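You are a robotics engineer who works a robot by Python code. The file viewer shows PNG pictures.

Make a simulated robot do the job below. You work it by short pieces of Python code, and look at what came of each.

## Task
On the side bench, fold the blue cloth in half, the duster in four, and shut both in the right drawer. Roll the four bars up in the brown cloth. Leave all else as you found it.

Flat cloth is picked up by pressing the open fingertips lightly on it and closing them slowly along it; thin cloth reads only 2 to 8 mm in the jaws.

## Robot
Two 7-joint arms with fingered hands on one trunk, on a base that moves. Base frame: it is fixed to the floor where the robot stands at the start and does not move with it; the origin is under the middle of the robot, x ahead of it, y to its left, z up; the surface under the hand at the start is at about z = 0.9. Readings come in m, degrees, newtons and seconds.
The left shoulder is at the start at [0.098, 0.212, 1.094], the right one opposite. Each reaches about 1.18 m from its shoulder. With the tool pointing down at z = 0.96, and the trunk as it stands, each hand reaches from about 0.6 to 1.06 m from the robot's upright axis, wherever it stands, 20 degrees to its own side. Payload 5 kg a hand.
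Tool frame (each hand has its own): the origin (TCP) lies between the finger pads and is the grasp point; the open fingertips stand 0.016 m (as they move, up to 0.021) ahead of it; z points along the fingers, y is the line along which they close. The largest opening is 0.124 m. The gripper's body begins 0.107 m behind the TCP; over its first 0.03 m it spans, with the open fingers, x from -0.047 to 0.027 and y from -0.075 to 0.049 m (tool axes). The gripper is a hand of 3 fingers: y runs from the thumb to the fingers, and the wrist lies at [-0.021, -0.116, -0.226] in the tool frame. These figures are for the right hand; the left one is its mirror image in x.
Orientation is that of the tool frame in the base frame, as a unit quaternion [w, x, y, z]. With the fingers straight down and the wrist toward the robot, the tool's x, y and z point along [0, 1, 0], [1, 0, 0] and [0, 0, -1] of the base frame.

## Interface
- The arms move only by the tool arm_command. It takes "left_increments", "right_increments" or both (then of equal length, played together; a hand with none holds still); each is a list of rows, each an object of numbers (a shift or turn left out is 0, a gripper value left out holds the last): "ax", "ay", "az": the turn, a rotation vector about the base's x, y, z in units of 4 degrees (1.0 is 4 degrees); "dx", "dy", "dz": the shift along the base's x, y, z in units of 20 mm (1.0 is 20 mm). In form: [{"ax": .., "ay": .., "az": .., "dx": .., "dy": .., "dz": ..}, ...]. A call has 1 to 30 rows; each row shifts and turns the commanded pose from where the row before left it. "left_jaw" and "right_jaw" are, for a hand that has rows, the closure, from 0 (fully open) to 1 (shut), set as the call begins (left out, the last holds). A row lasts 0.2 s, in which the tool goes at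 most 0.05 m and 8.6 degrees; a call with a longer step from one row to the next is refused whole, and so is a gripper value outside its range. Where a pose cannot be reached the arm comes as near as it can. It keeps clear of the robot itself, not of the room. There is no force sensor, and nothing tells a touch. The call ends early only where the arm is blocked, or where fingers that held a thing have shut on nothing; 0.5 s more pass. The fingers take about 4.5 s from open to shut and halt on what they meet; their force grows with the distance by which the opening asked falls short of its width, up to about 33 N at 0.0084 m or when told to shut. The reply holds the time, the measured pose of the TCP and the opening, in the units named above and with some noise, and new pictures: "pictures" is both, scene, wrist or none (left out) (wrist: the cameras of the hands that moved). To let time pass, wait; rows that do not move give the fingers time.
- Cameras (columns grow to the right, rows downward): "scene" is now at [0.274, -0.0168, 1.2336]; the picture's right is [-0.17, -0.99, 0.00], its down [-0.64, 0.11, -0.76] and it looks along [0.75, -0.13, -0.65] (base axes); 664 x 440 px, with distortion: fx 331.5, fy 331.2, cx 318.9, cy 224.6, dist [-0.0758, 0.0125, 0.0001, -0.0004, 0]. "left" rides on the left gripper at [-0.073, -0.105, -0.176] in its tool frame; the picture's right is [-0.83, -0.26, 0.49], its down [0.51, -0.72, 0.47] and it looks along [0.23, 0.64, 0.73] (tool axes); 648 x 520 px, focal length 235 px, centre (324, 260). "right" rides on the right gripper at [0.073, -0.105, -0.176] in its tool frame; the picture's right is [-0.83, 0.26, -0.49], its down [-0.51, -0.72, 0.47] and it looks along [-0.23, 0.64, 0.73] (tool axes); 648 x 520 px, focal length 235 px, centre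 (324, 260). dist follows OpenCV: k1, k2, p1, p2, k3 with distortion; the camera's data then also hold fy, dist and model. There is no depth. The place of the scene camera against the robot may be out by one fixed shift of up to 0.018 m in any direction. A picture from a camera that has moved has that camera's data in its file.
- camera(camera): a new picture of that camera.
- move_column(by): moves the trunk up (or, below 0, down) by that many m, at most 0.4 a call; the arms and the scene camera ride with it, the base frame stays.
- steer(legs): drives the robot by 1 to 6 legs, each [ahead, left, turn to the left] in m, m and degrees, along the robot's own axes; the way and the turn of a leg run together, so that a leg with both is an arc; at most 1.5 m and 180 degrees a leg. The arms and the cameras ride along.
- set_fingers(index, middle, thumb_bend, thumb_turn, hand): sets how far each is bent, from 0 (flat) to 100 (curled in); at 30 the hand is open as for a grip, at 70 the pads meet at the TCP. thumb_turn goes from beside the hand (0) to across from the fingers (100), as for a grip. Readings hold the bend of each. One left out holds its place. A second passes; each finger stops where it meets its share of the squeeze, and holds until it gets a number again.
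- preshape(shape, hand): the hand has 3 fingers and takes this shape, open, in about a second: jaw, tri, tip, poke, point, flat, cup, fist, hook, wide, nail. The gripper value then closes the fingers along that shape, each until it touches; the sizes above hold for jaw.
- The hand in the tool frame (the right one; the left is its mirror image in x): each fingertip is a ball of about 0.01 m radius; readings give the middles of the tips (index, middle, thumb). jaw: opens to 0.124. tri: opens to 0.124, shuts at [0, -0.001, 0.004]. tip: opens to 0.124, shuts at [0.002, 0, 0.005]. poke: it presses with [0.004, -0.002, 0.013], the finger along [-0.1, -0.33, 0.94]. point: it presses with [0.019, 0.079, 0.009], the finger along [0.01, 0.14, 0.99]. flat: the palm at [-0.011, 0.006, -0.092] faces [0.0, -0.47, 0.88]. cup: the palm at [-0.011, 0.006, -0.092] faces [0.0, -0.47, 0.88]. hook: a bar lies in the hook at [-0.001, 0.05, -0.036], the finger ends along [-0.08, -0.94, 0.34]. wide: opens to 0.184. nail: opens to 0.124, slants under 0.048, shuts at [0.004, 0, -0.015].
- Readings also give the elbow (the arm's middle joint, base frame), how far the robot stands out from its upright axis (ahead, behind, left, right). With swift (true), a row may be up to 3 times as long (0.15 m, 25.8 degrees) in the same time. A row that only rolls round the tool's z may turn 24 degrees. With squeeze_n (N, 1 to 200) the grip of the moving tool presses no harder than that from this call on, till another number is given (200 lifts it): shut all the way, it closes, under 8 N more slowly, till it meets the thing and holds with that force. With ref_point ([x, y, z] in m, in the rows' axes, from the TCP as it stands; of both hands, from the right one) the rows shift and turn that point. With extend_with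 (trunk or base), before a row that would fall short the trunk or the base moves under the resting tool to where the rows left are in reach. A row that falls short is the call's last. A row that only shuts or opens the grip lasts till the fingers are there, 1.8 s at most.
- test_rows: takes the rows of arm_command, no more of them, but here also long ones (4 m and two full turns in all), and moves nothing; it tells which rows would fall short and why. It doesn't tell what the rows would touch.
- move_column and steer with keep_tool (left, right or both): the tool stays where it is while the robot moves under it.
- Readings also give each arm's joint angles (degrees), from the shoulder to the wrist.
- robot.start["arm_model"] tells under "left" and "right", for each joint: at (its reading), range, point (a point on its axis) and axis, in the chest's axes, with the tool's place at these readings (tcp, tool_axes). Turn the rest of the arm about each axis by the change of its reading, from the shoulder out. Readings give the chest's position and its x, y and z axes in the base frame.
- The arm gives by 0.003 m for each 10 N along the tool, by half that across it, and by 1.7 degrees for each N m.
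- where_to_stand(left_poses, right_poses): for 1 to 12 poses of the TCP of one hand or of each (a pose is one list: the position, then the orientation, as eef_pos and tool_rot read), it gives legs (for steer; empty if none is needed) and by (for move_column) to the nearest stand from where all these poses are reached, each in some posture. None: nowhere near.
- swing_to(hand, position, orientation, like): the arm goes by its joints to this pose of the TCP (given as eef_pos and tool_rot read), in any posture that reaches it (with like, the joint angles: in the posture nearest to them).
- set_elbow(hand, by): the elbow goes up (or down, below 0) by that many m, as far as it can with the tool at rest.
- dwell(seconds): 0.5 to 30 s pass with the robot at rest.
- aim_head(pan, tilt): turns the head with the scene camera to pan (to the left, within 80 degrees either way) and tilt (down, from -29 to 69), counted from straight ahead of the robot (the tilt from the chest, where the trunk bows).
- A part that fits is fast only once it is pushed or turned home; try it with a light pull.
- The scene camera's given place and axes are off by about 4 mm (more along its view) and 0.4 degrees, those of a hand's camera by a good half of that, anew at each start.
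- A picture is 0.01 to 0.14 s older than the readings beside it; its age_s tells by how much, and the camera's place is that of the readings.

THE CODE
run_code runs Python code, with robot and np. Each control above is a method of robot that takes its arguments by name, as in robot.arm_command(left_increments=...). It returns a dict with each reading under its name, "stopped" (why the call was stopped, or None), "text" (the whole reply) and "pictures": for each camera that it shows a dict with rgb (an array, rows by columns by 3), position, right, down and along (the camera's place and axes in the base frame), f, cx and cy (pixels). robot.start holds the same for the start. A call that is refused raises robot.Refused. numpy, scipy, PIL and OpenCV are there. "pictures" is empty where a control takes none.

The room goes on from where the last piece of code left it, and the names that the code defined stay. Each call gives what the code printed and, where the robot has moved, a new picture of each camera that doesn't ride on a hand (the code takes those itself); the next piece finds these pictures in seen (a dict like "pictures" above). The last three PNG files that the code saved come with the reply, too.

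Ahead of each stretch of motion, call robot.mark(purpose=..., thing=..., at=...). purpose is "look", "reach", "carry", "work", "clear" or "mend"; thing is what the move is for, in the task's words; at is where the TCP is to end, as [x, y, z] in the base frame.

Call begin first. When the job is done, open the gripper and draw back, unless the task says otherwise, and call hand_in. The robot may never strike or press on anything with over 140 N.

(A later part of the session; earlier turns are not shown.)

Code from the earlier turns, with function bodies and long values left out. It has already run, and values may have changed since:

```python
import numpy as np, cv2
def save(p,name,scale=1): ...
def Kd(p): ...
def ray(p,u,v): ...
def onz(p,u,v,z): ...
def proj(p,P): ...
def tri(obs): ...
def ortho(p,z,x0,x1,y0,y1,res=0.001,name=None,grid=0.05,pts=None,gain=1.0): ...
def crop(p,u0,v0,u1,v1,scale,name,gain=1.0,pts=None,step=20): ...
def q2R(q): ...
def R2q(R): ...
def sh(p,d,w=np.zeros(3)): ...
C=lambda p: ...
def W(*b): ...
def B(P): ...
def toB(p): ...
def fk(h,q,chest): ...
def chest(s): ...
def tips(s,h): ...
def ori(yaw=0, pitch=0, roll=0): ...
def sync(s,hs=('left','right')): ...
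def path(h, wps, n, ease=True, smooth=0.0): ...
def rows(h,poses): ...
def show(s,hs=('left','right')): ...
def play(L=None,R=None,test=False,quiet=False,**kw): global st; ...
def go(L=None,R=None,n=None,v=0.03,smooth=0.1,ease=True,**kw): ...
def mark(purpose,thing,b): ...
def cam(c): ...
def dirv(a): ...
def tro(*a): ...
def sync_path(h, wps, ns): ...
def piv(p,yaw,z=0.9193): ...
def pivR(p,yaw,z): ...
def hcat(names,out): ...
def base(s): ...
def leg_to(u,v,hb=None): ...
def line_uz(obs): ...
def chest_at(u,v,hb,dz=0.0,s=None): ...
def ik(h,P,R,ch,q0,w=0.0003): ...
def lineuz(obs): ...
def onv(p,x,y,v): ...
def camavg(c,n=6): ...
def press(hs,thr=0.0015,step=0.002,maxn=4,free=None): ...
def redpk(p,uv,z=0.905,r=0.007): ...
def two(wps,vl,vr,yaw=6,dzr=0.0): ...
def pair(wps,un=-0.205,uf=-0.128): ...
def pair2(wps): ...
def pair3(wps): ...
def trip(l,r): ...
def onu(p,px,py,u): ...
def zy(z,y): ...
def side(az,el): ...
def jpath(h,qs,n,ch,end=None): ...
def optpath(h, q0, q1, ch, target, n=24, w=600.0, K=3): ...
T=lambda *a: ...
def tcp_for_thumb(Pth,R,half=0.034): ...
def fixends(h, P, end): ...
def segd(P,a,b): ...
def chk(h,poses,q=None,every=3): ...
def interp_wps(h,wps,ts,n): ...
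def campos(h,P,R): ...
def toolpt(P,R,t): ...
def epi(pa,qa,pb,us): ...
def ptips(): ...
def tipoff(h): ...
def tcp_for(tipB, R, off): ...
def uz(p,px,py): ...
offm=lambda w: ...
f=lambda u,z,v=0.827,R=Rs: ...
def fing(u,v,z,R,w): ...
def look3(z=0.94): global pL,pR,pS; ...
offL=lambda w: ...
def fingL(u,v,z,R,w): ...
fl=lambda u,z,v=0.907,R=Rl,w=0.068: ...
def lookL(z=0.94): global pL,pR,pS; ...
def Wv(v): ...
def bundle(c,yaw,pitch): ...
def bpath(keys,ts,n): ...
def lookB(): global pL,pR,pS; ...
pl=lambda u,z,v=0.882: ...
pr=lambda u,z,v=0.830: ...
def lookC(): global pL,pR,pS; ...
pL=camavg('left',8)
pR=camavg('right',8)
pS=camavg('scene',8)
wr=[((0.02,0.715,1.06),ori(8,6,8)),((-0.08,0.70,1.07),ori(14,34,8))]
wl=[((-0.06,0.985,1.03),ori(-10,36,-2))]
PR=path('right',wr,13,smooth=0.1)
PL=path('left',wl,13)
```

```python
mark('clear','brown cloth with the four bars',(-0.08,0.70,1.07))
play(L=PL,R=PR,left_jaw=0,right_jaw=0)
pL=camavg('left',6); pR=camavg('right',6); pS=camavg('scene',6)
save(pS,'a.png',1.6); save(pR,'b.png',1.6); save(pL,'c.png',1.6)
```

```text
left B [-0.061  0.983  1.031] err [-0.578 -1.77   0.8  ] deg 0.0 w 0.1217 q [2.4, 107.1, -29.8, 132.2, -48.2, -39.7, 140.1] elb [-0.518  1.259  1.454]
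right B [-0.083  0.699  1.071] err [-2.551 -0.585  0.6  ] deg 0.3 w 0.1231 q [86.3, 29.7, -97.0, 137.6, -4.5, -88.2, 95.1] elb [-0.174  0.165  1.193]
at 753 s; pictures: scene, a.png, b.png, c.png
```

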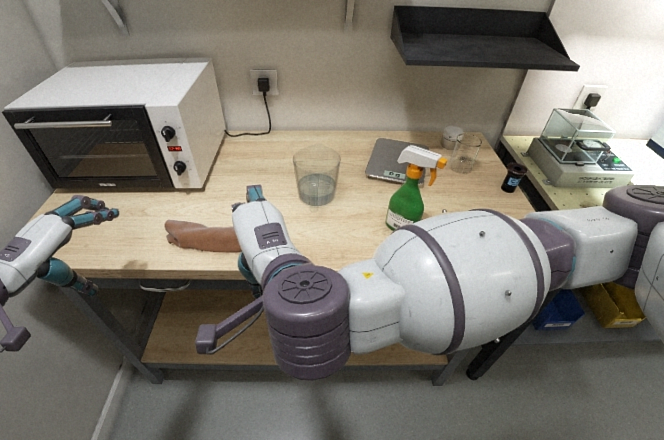

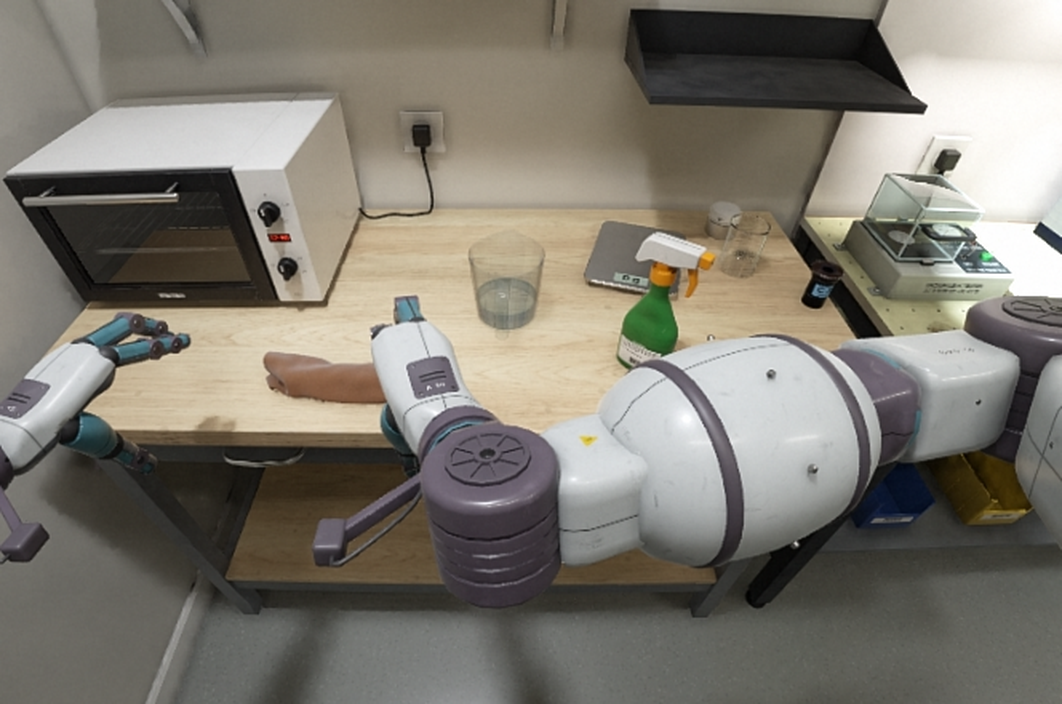

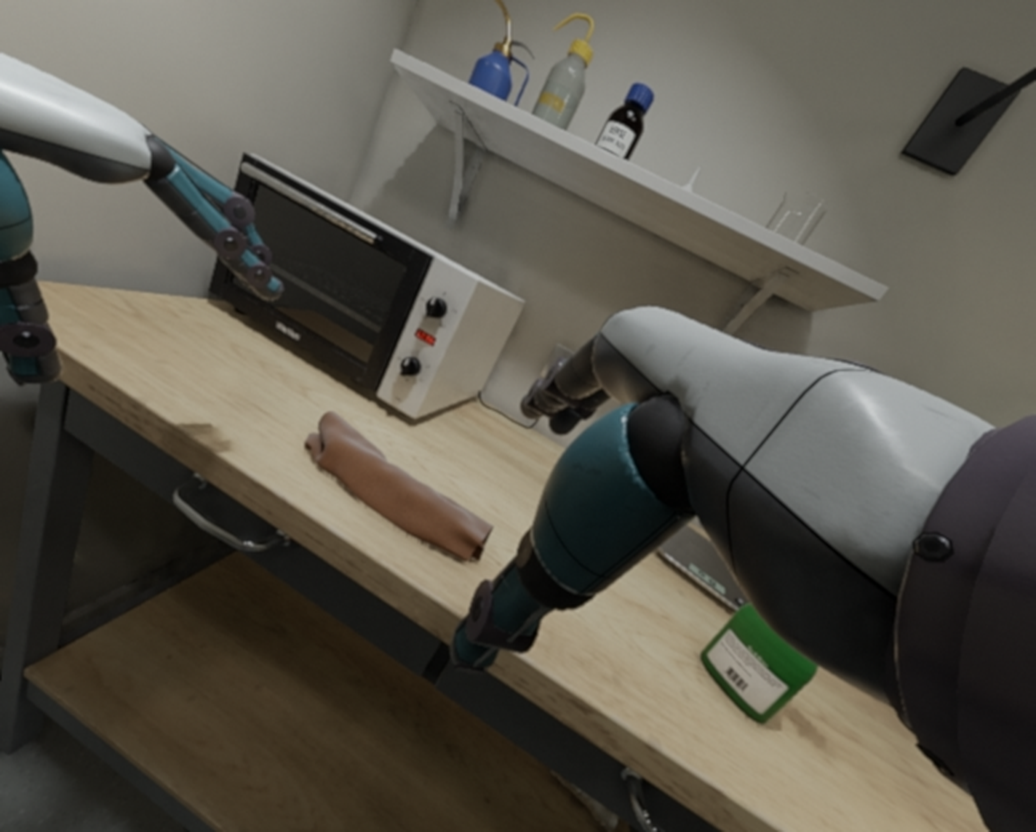

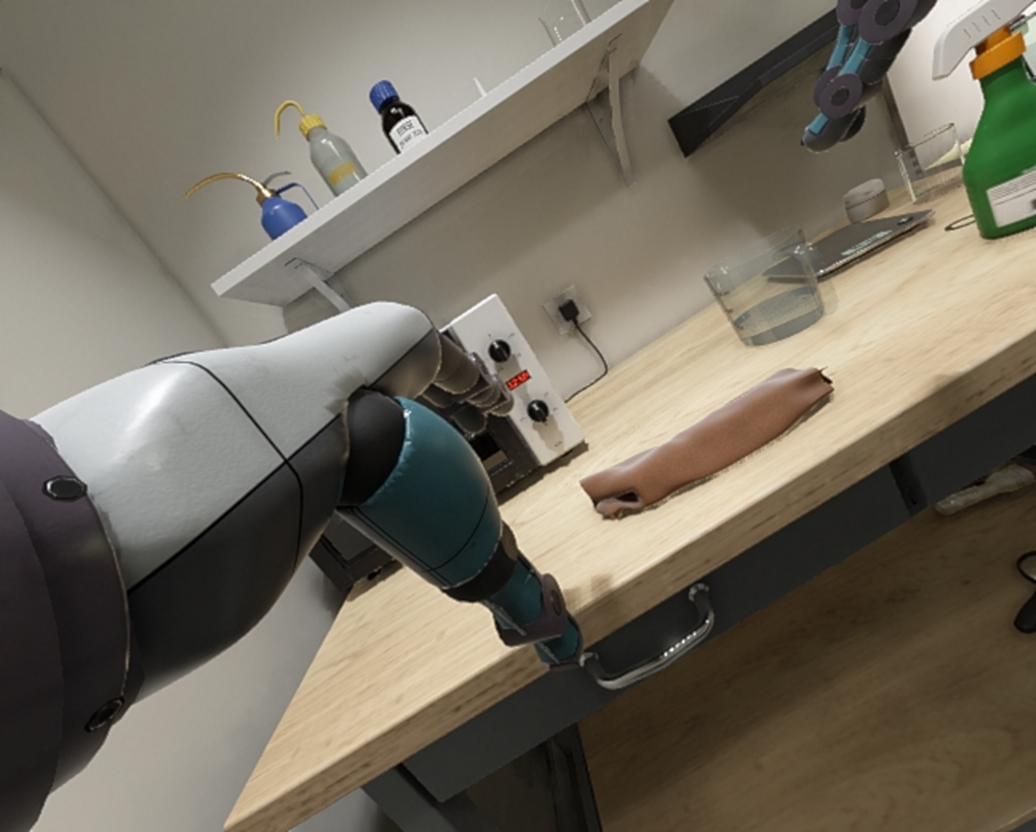

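```python
pL=camavg('left',10); pR=camavg('right',10)
crop(pL,540,250,648,400,7,'a.png',2.6,step=10); crop(pR,290,430,450,520,6,'b.png',3.5,step=10)
for z in (0.25,0.3,0.35): print(z,onz(pL,615,305,z),onz(pR,370,505,z))
names=[k for k,v in globals().items() if isinstance(v,dict) and 'rgb' in v and 'position' in v]
for k in names: 
    v=globals()[k]; print(k,np.round(v['position'],2),np.round(v['along'],2),v['rgb'].shape)
import glob; print(sorted(glob.glob('*.png'))[:60])
```

```text
0.25 [0.432 0.195 0.25 ] [0.411 0.207 0.25 ]
0.3 [0.392 0.238 0.3  ] [0.373 0.234 0.3  ]
0.35 [0.352 0.282 0.35 ] [0.336 0.261 0.35 ]
pa [ 0.21 -0.1   1.26] [ 0.31 -0.85 -0.42] (440, 664, 3)
pb [0.21 0.1  1.26] [ 0.31  0.85 -0.42] (440, 664, 3)
pc [0.29 0.   1.3 ] [ 1.    0.   -0.09] (440, 664, 3)
PA [ 0.22 -0.1   1.24] [ 0.31 -0.85 -0.43] (440, 664, 3)
PB [0.22 0.1  1.24] [ 0.31  0.85 -0.43] (440, 664, 3)
PC [ 0.29 -0.    1.28] [ 1.    0.   -0.09] (440, 664, 3)
pd [ 0.19 -0.    1.57] [ 1.    0.   -0.09] (440, 664, 3)
PD [ 0.2  -0.    1.55] [ 1.    0.   -0.09] (440, 664, 3)
S1 [-0.34  0.35  1.46] [ 0.59 -0.16 -0.79] (440, 664, 3)
WL [-0.09  0.99  1.21] [ 0.79 -0.11 -0.61] (520, 648, 3)
WR [-0.13  0.61  1.15] [ 0.72  0.38 -0.58] (520, 648, 3)
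S [-0.39  0.66  1.47] [ 0.61  0.19 -0.77] (440, 664, 3)
Sblue [-0.34  0.35  1.46] [ 0.59 -0.16 -0.79] (440, 664, 3)
DL [0.13 0.2  1.45] [ 0.91 -0.08 -0.4 ] (520, 648, 3)
DR [ 0.13 -0.01  1.44] [ 0.94  0.01 -0.35] (520, 648, 3)
SB0 [-0.39  0.66  1.47] [ 0.61  0.19 -0.77] (440, 664, 3)
P0B [-0.23  0.39  1.22] [ 0.76 -0.   -0.65] (440, 664, 3)
ps [-0.44  0.58  1.48] [ 0.71 -0.   -0.71] (440, 664, 3)
p2 [-0.28  0.7   1.17] [ 0.77  0.03 -0.64] (520, 648, 3)
pr0 [0.09 0.2  1.48] [ 0.8  -0.16 -0.58] (520, 648, 3)
pl0 [-0.24  0.7   1.08] [0.77 0.6  0.23] (520, 648, 3)
pl0s [-0.24  0.7   1.16] [0.77 0.6  0.23] (520, 648, 3)
pS [-0.44  0.58  1.48] [ 0.71 -0.   -0.71] (440, 664, 3)
pL [-0.26  0.95  1.11] [ 0.97  0.04 -0.22] (520, 648, 3)
pR [-0.28  0.7   1.17] [ 0.96  0.11 -0.28] (520, 648, 3)
pL0 [0.07 0.85 1.1 ] [ 0.6   0.11 -0.8 ] (520, 648, 3)
pR0 [0.08 0.79 1.1 ] [ 0.6  -0.11 -0.8 ] (520, 648, 3)
pR2 [-0.04  0.79  1.04] [ 0.99  0.   -0.11] (520, 648, 3)
['a.png', 'b.png', 'c.png', 'l0.png', 'r0.png', 's0.png']
at 753 s; pictures: a.png, b.png
```

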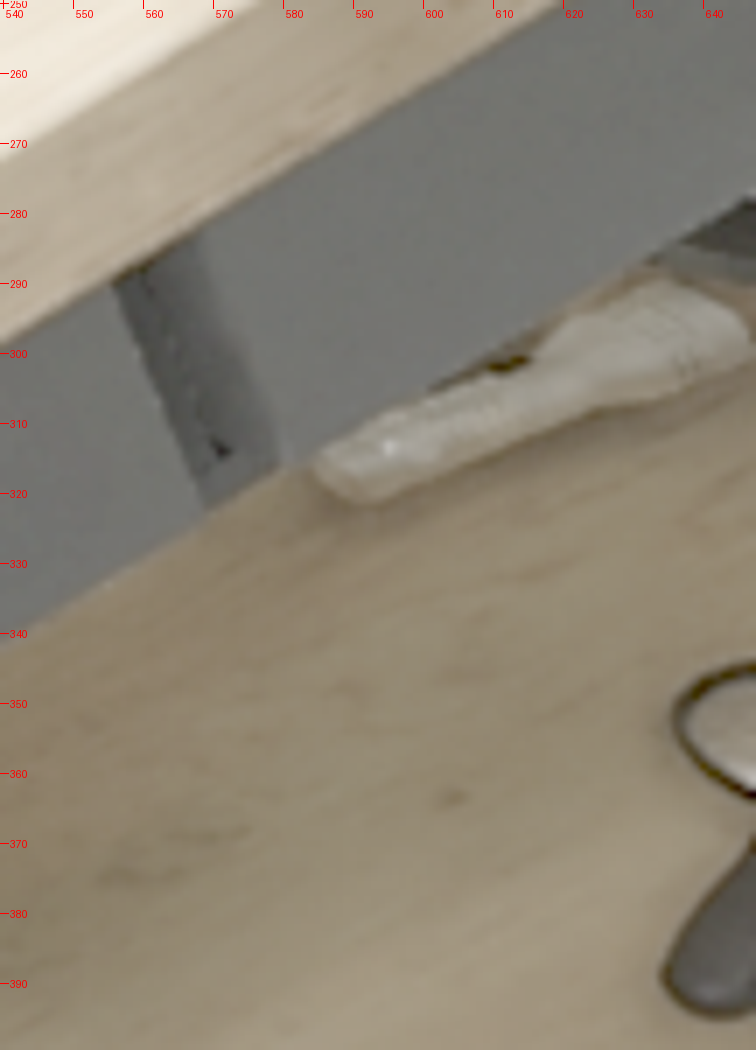

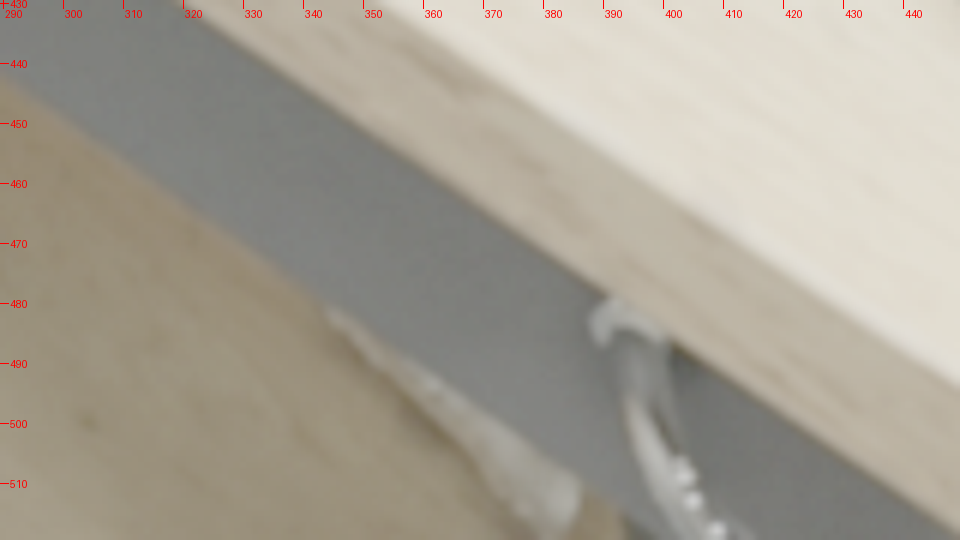

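Request:
hand_in()

```text
Handed in.
```

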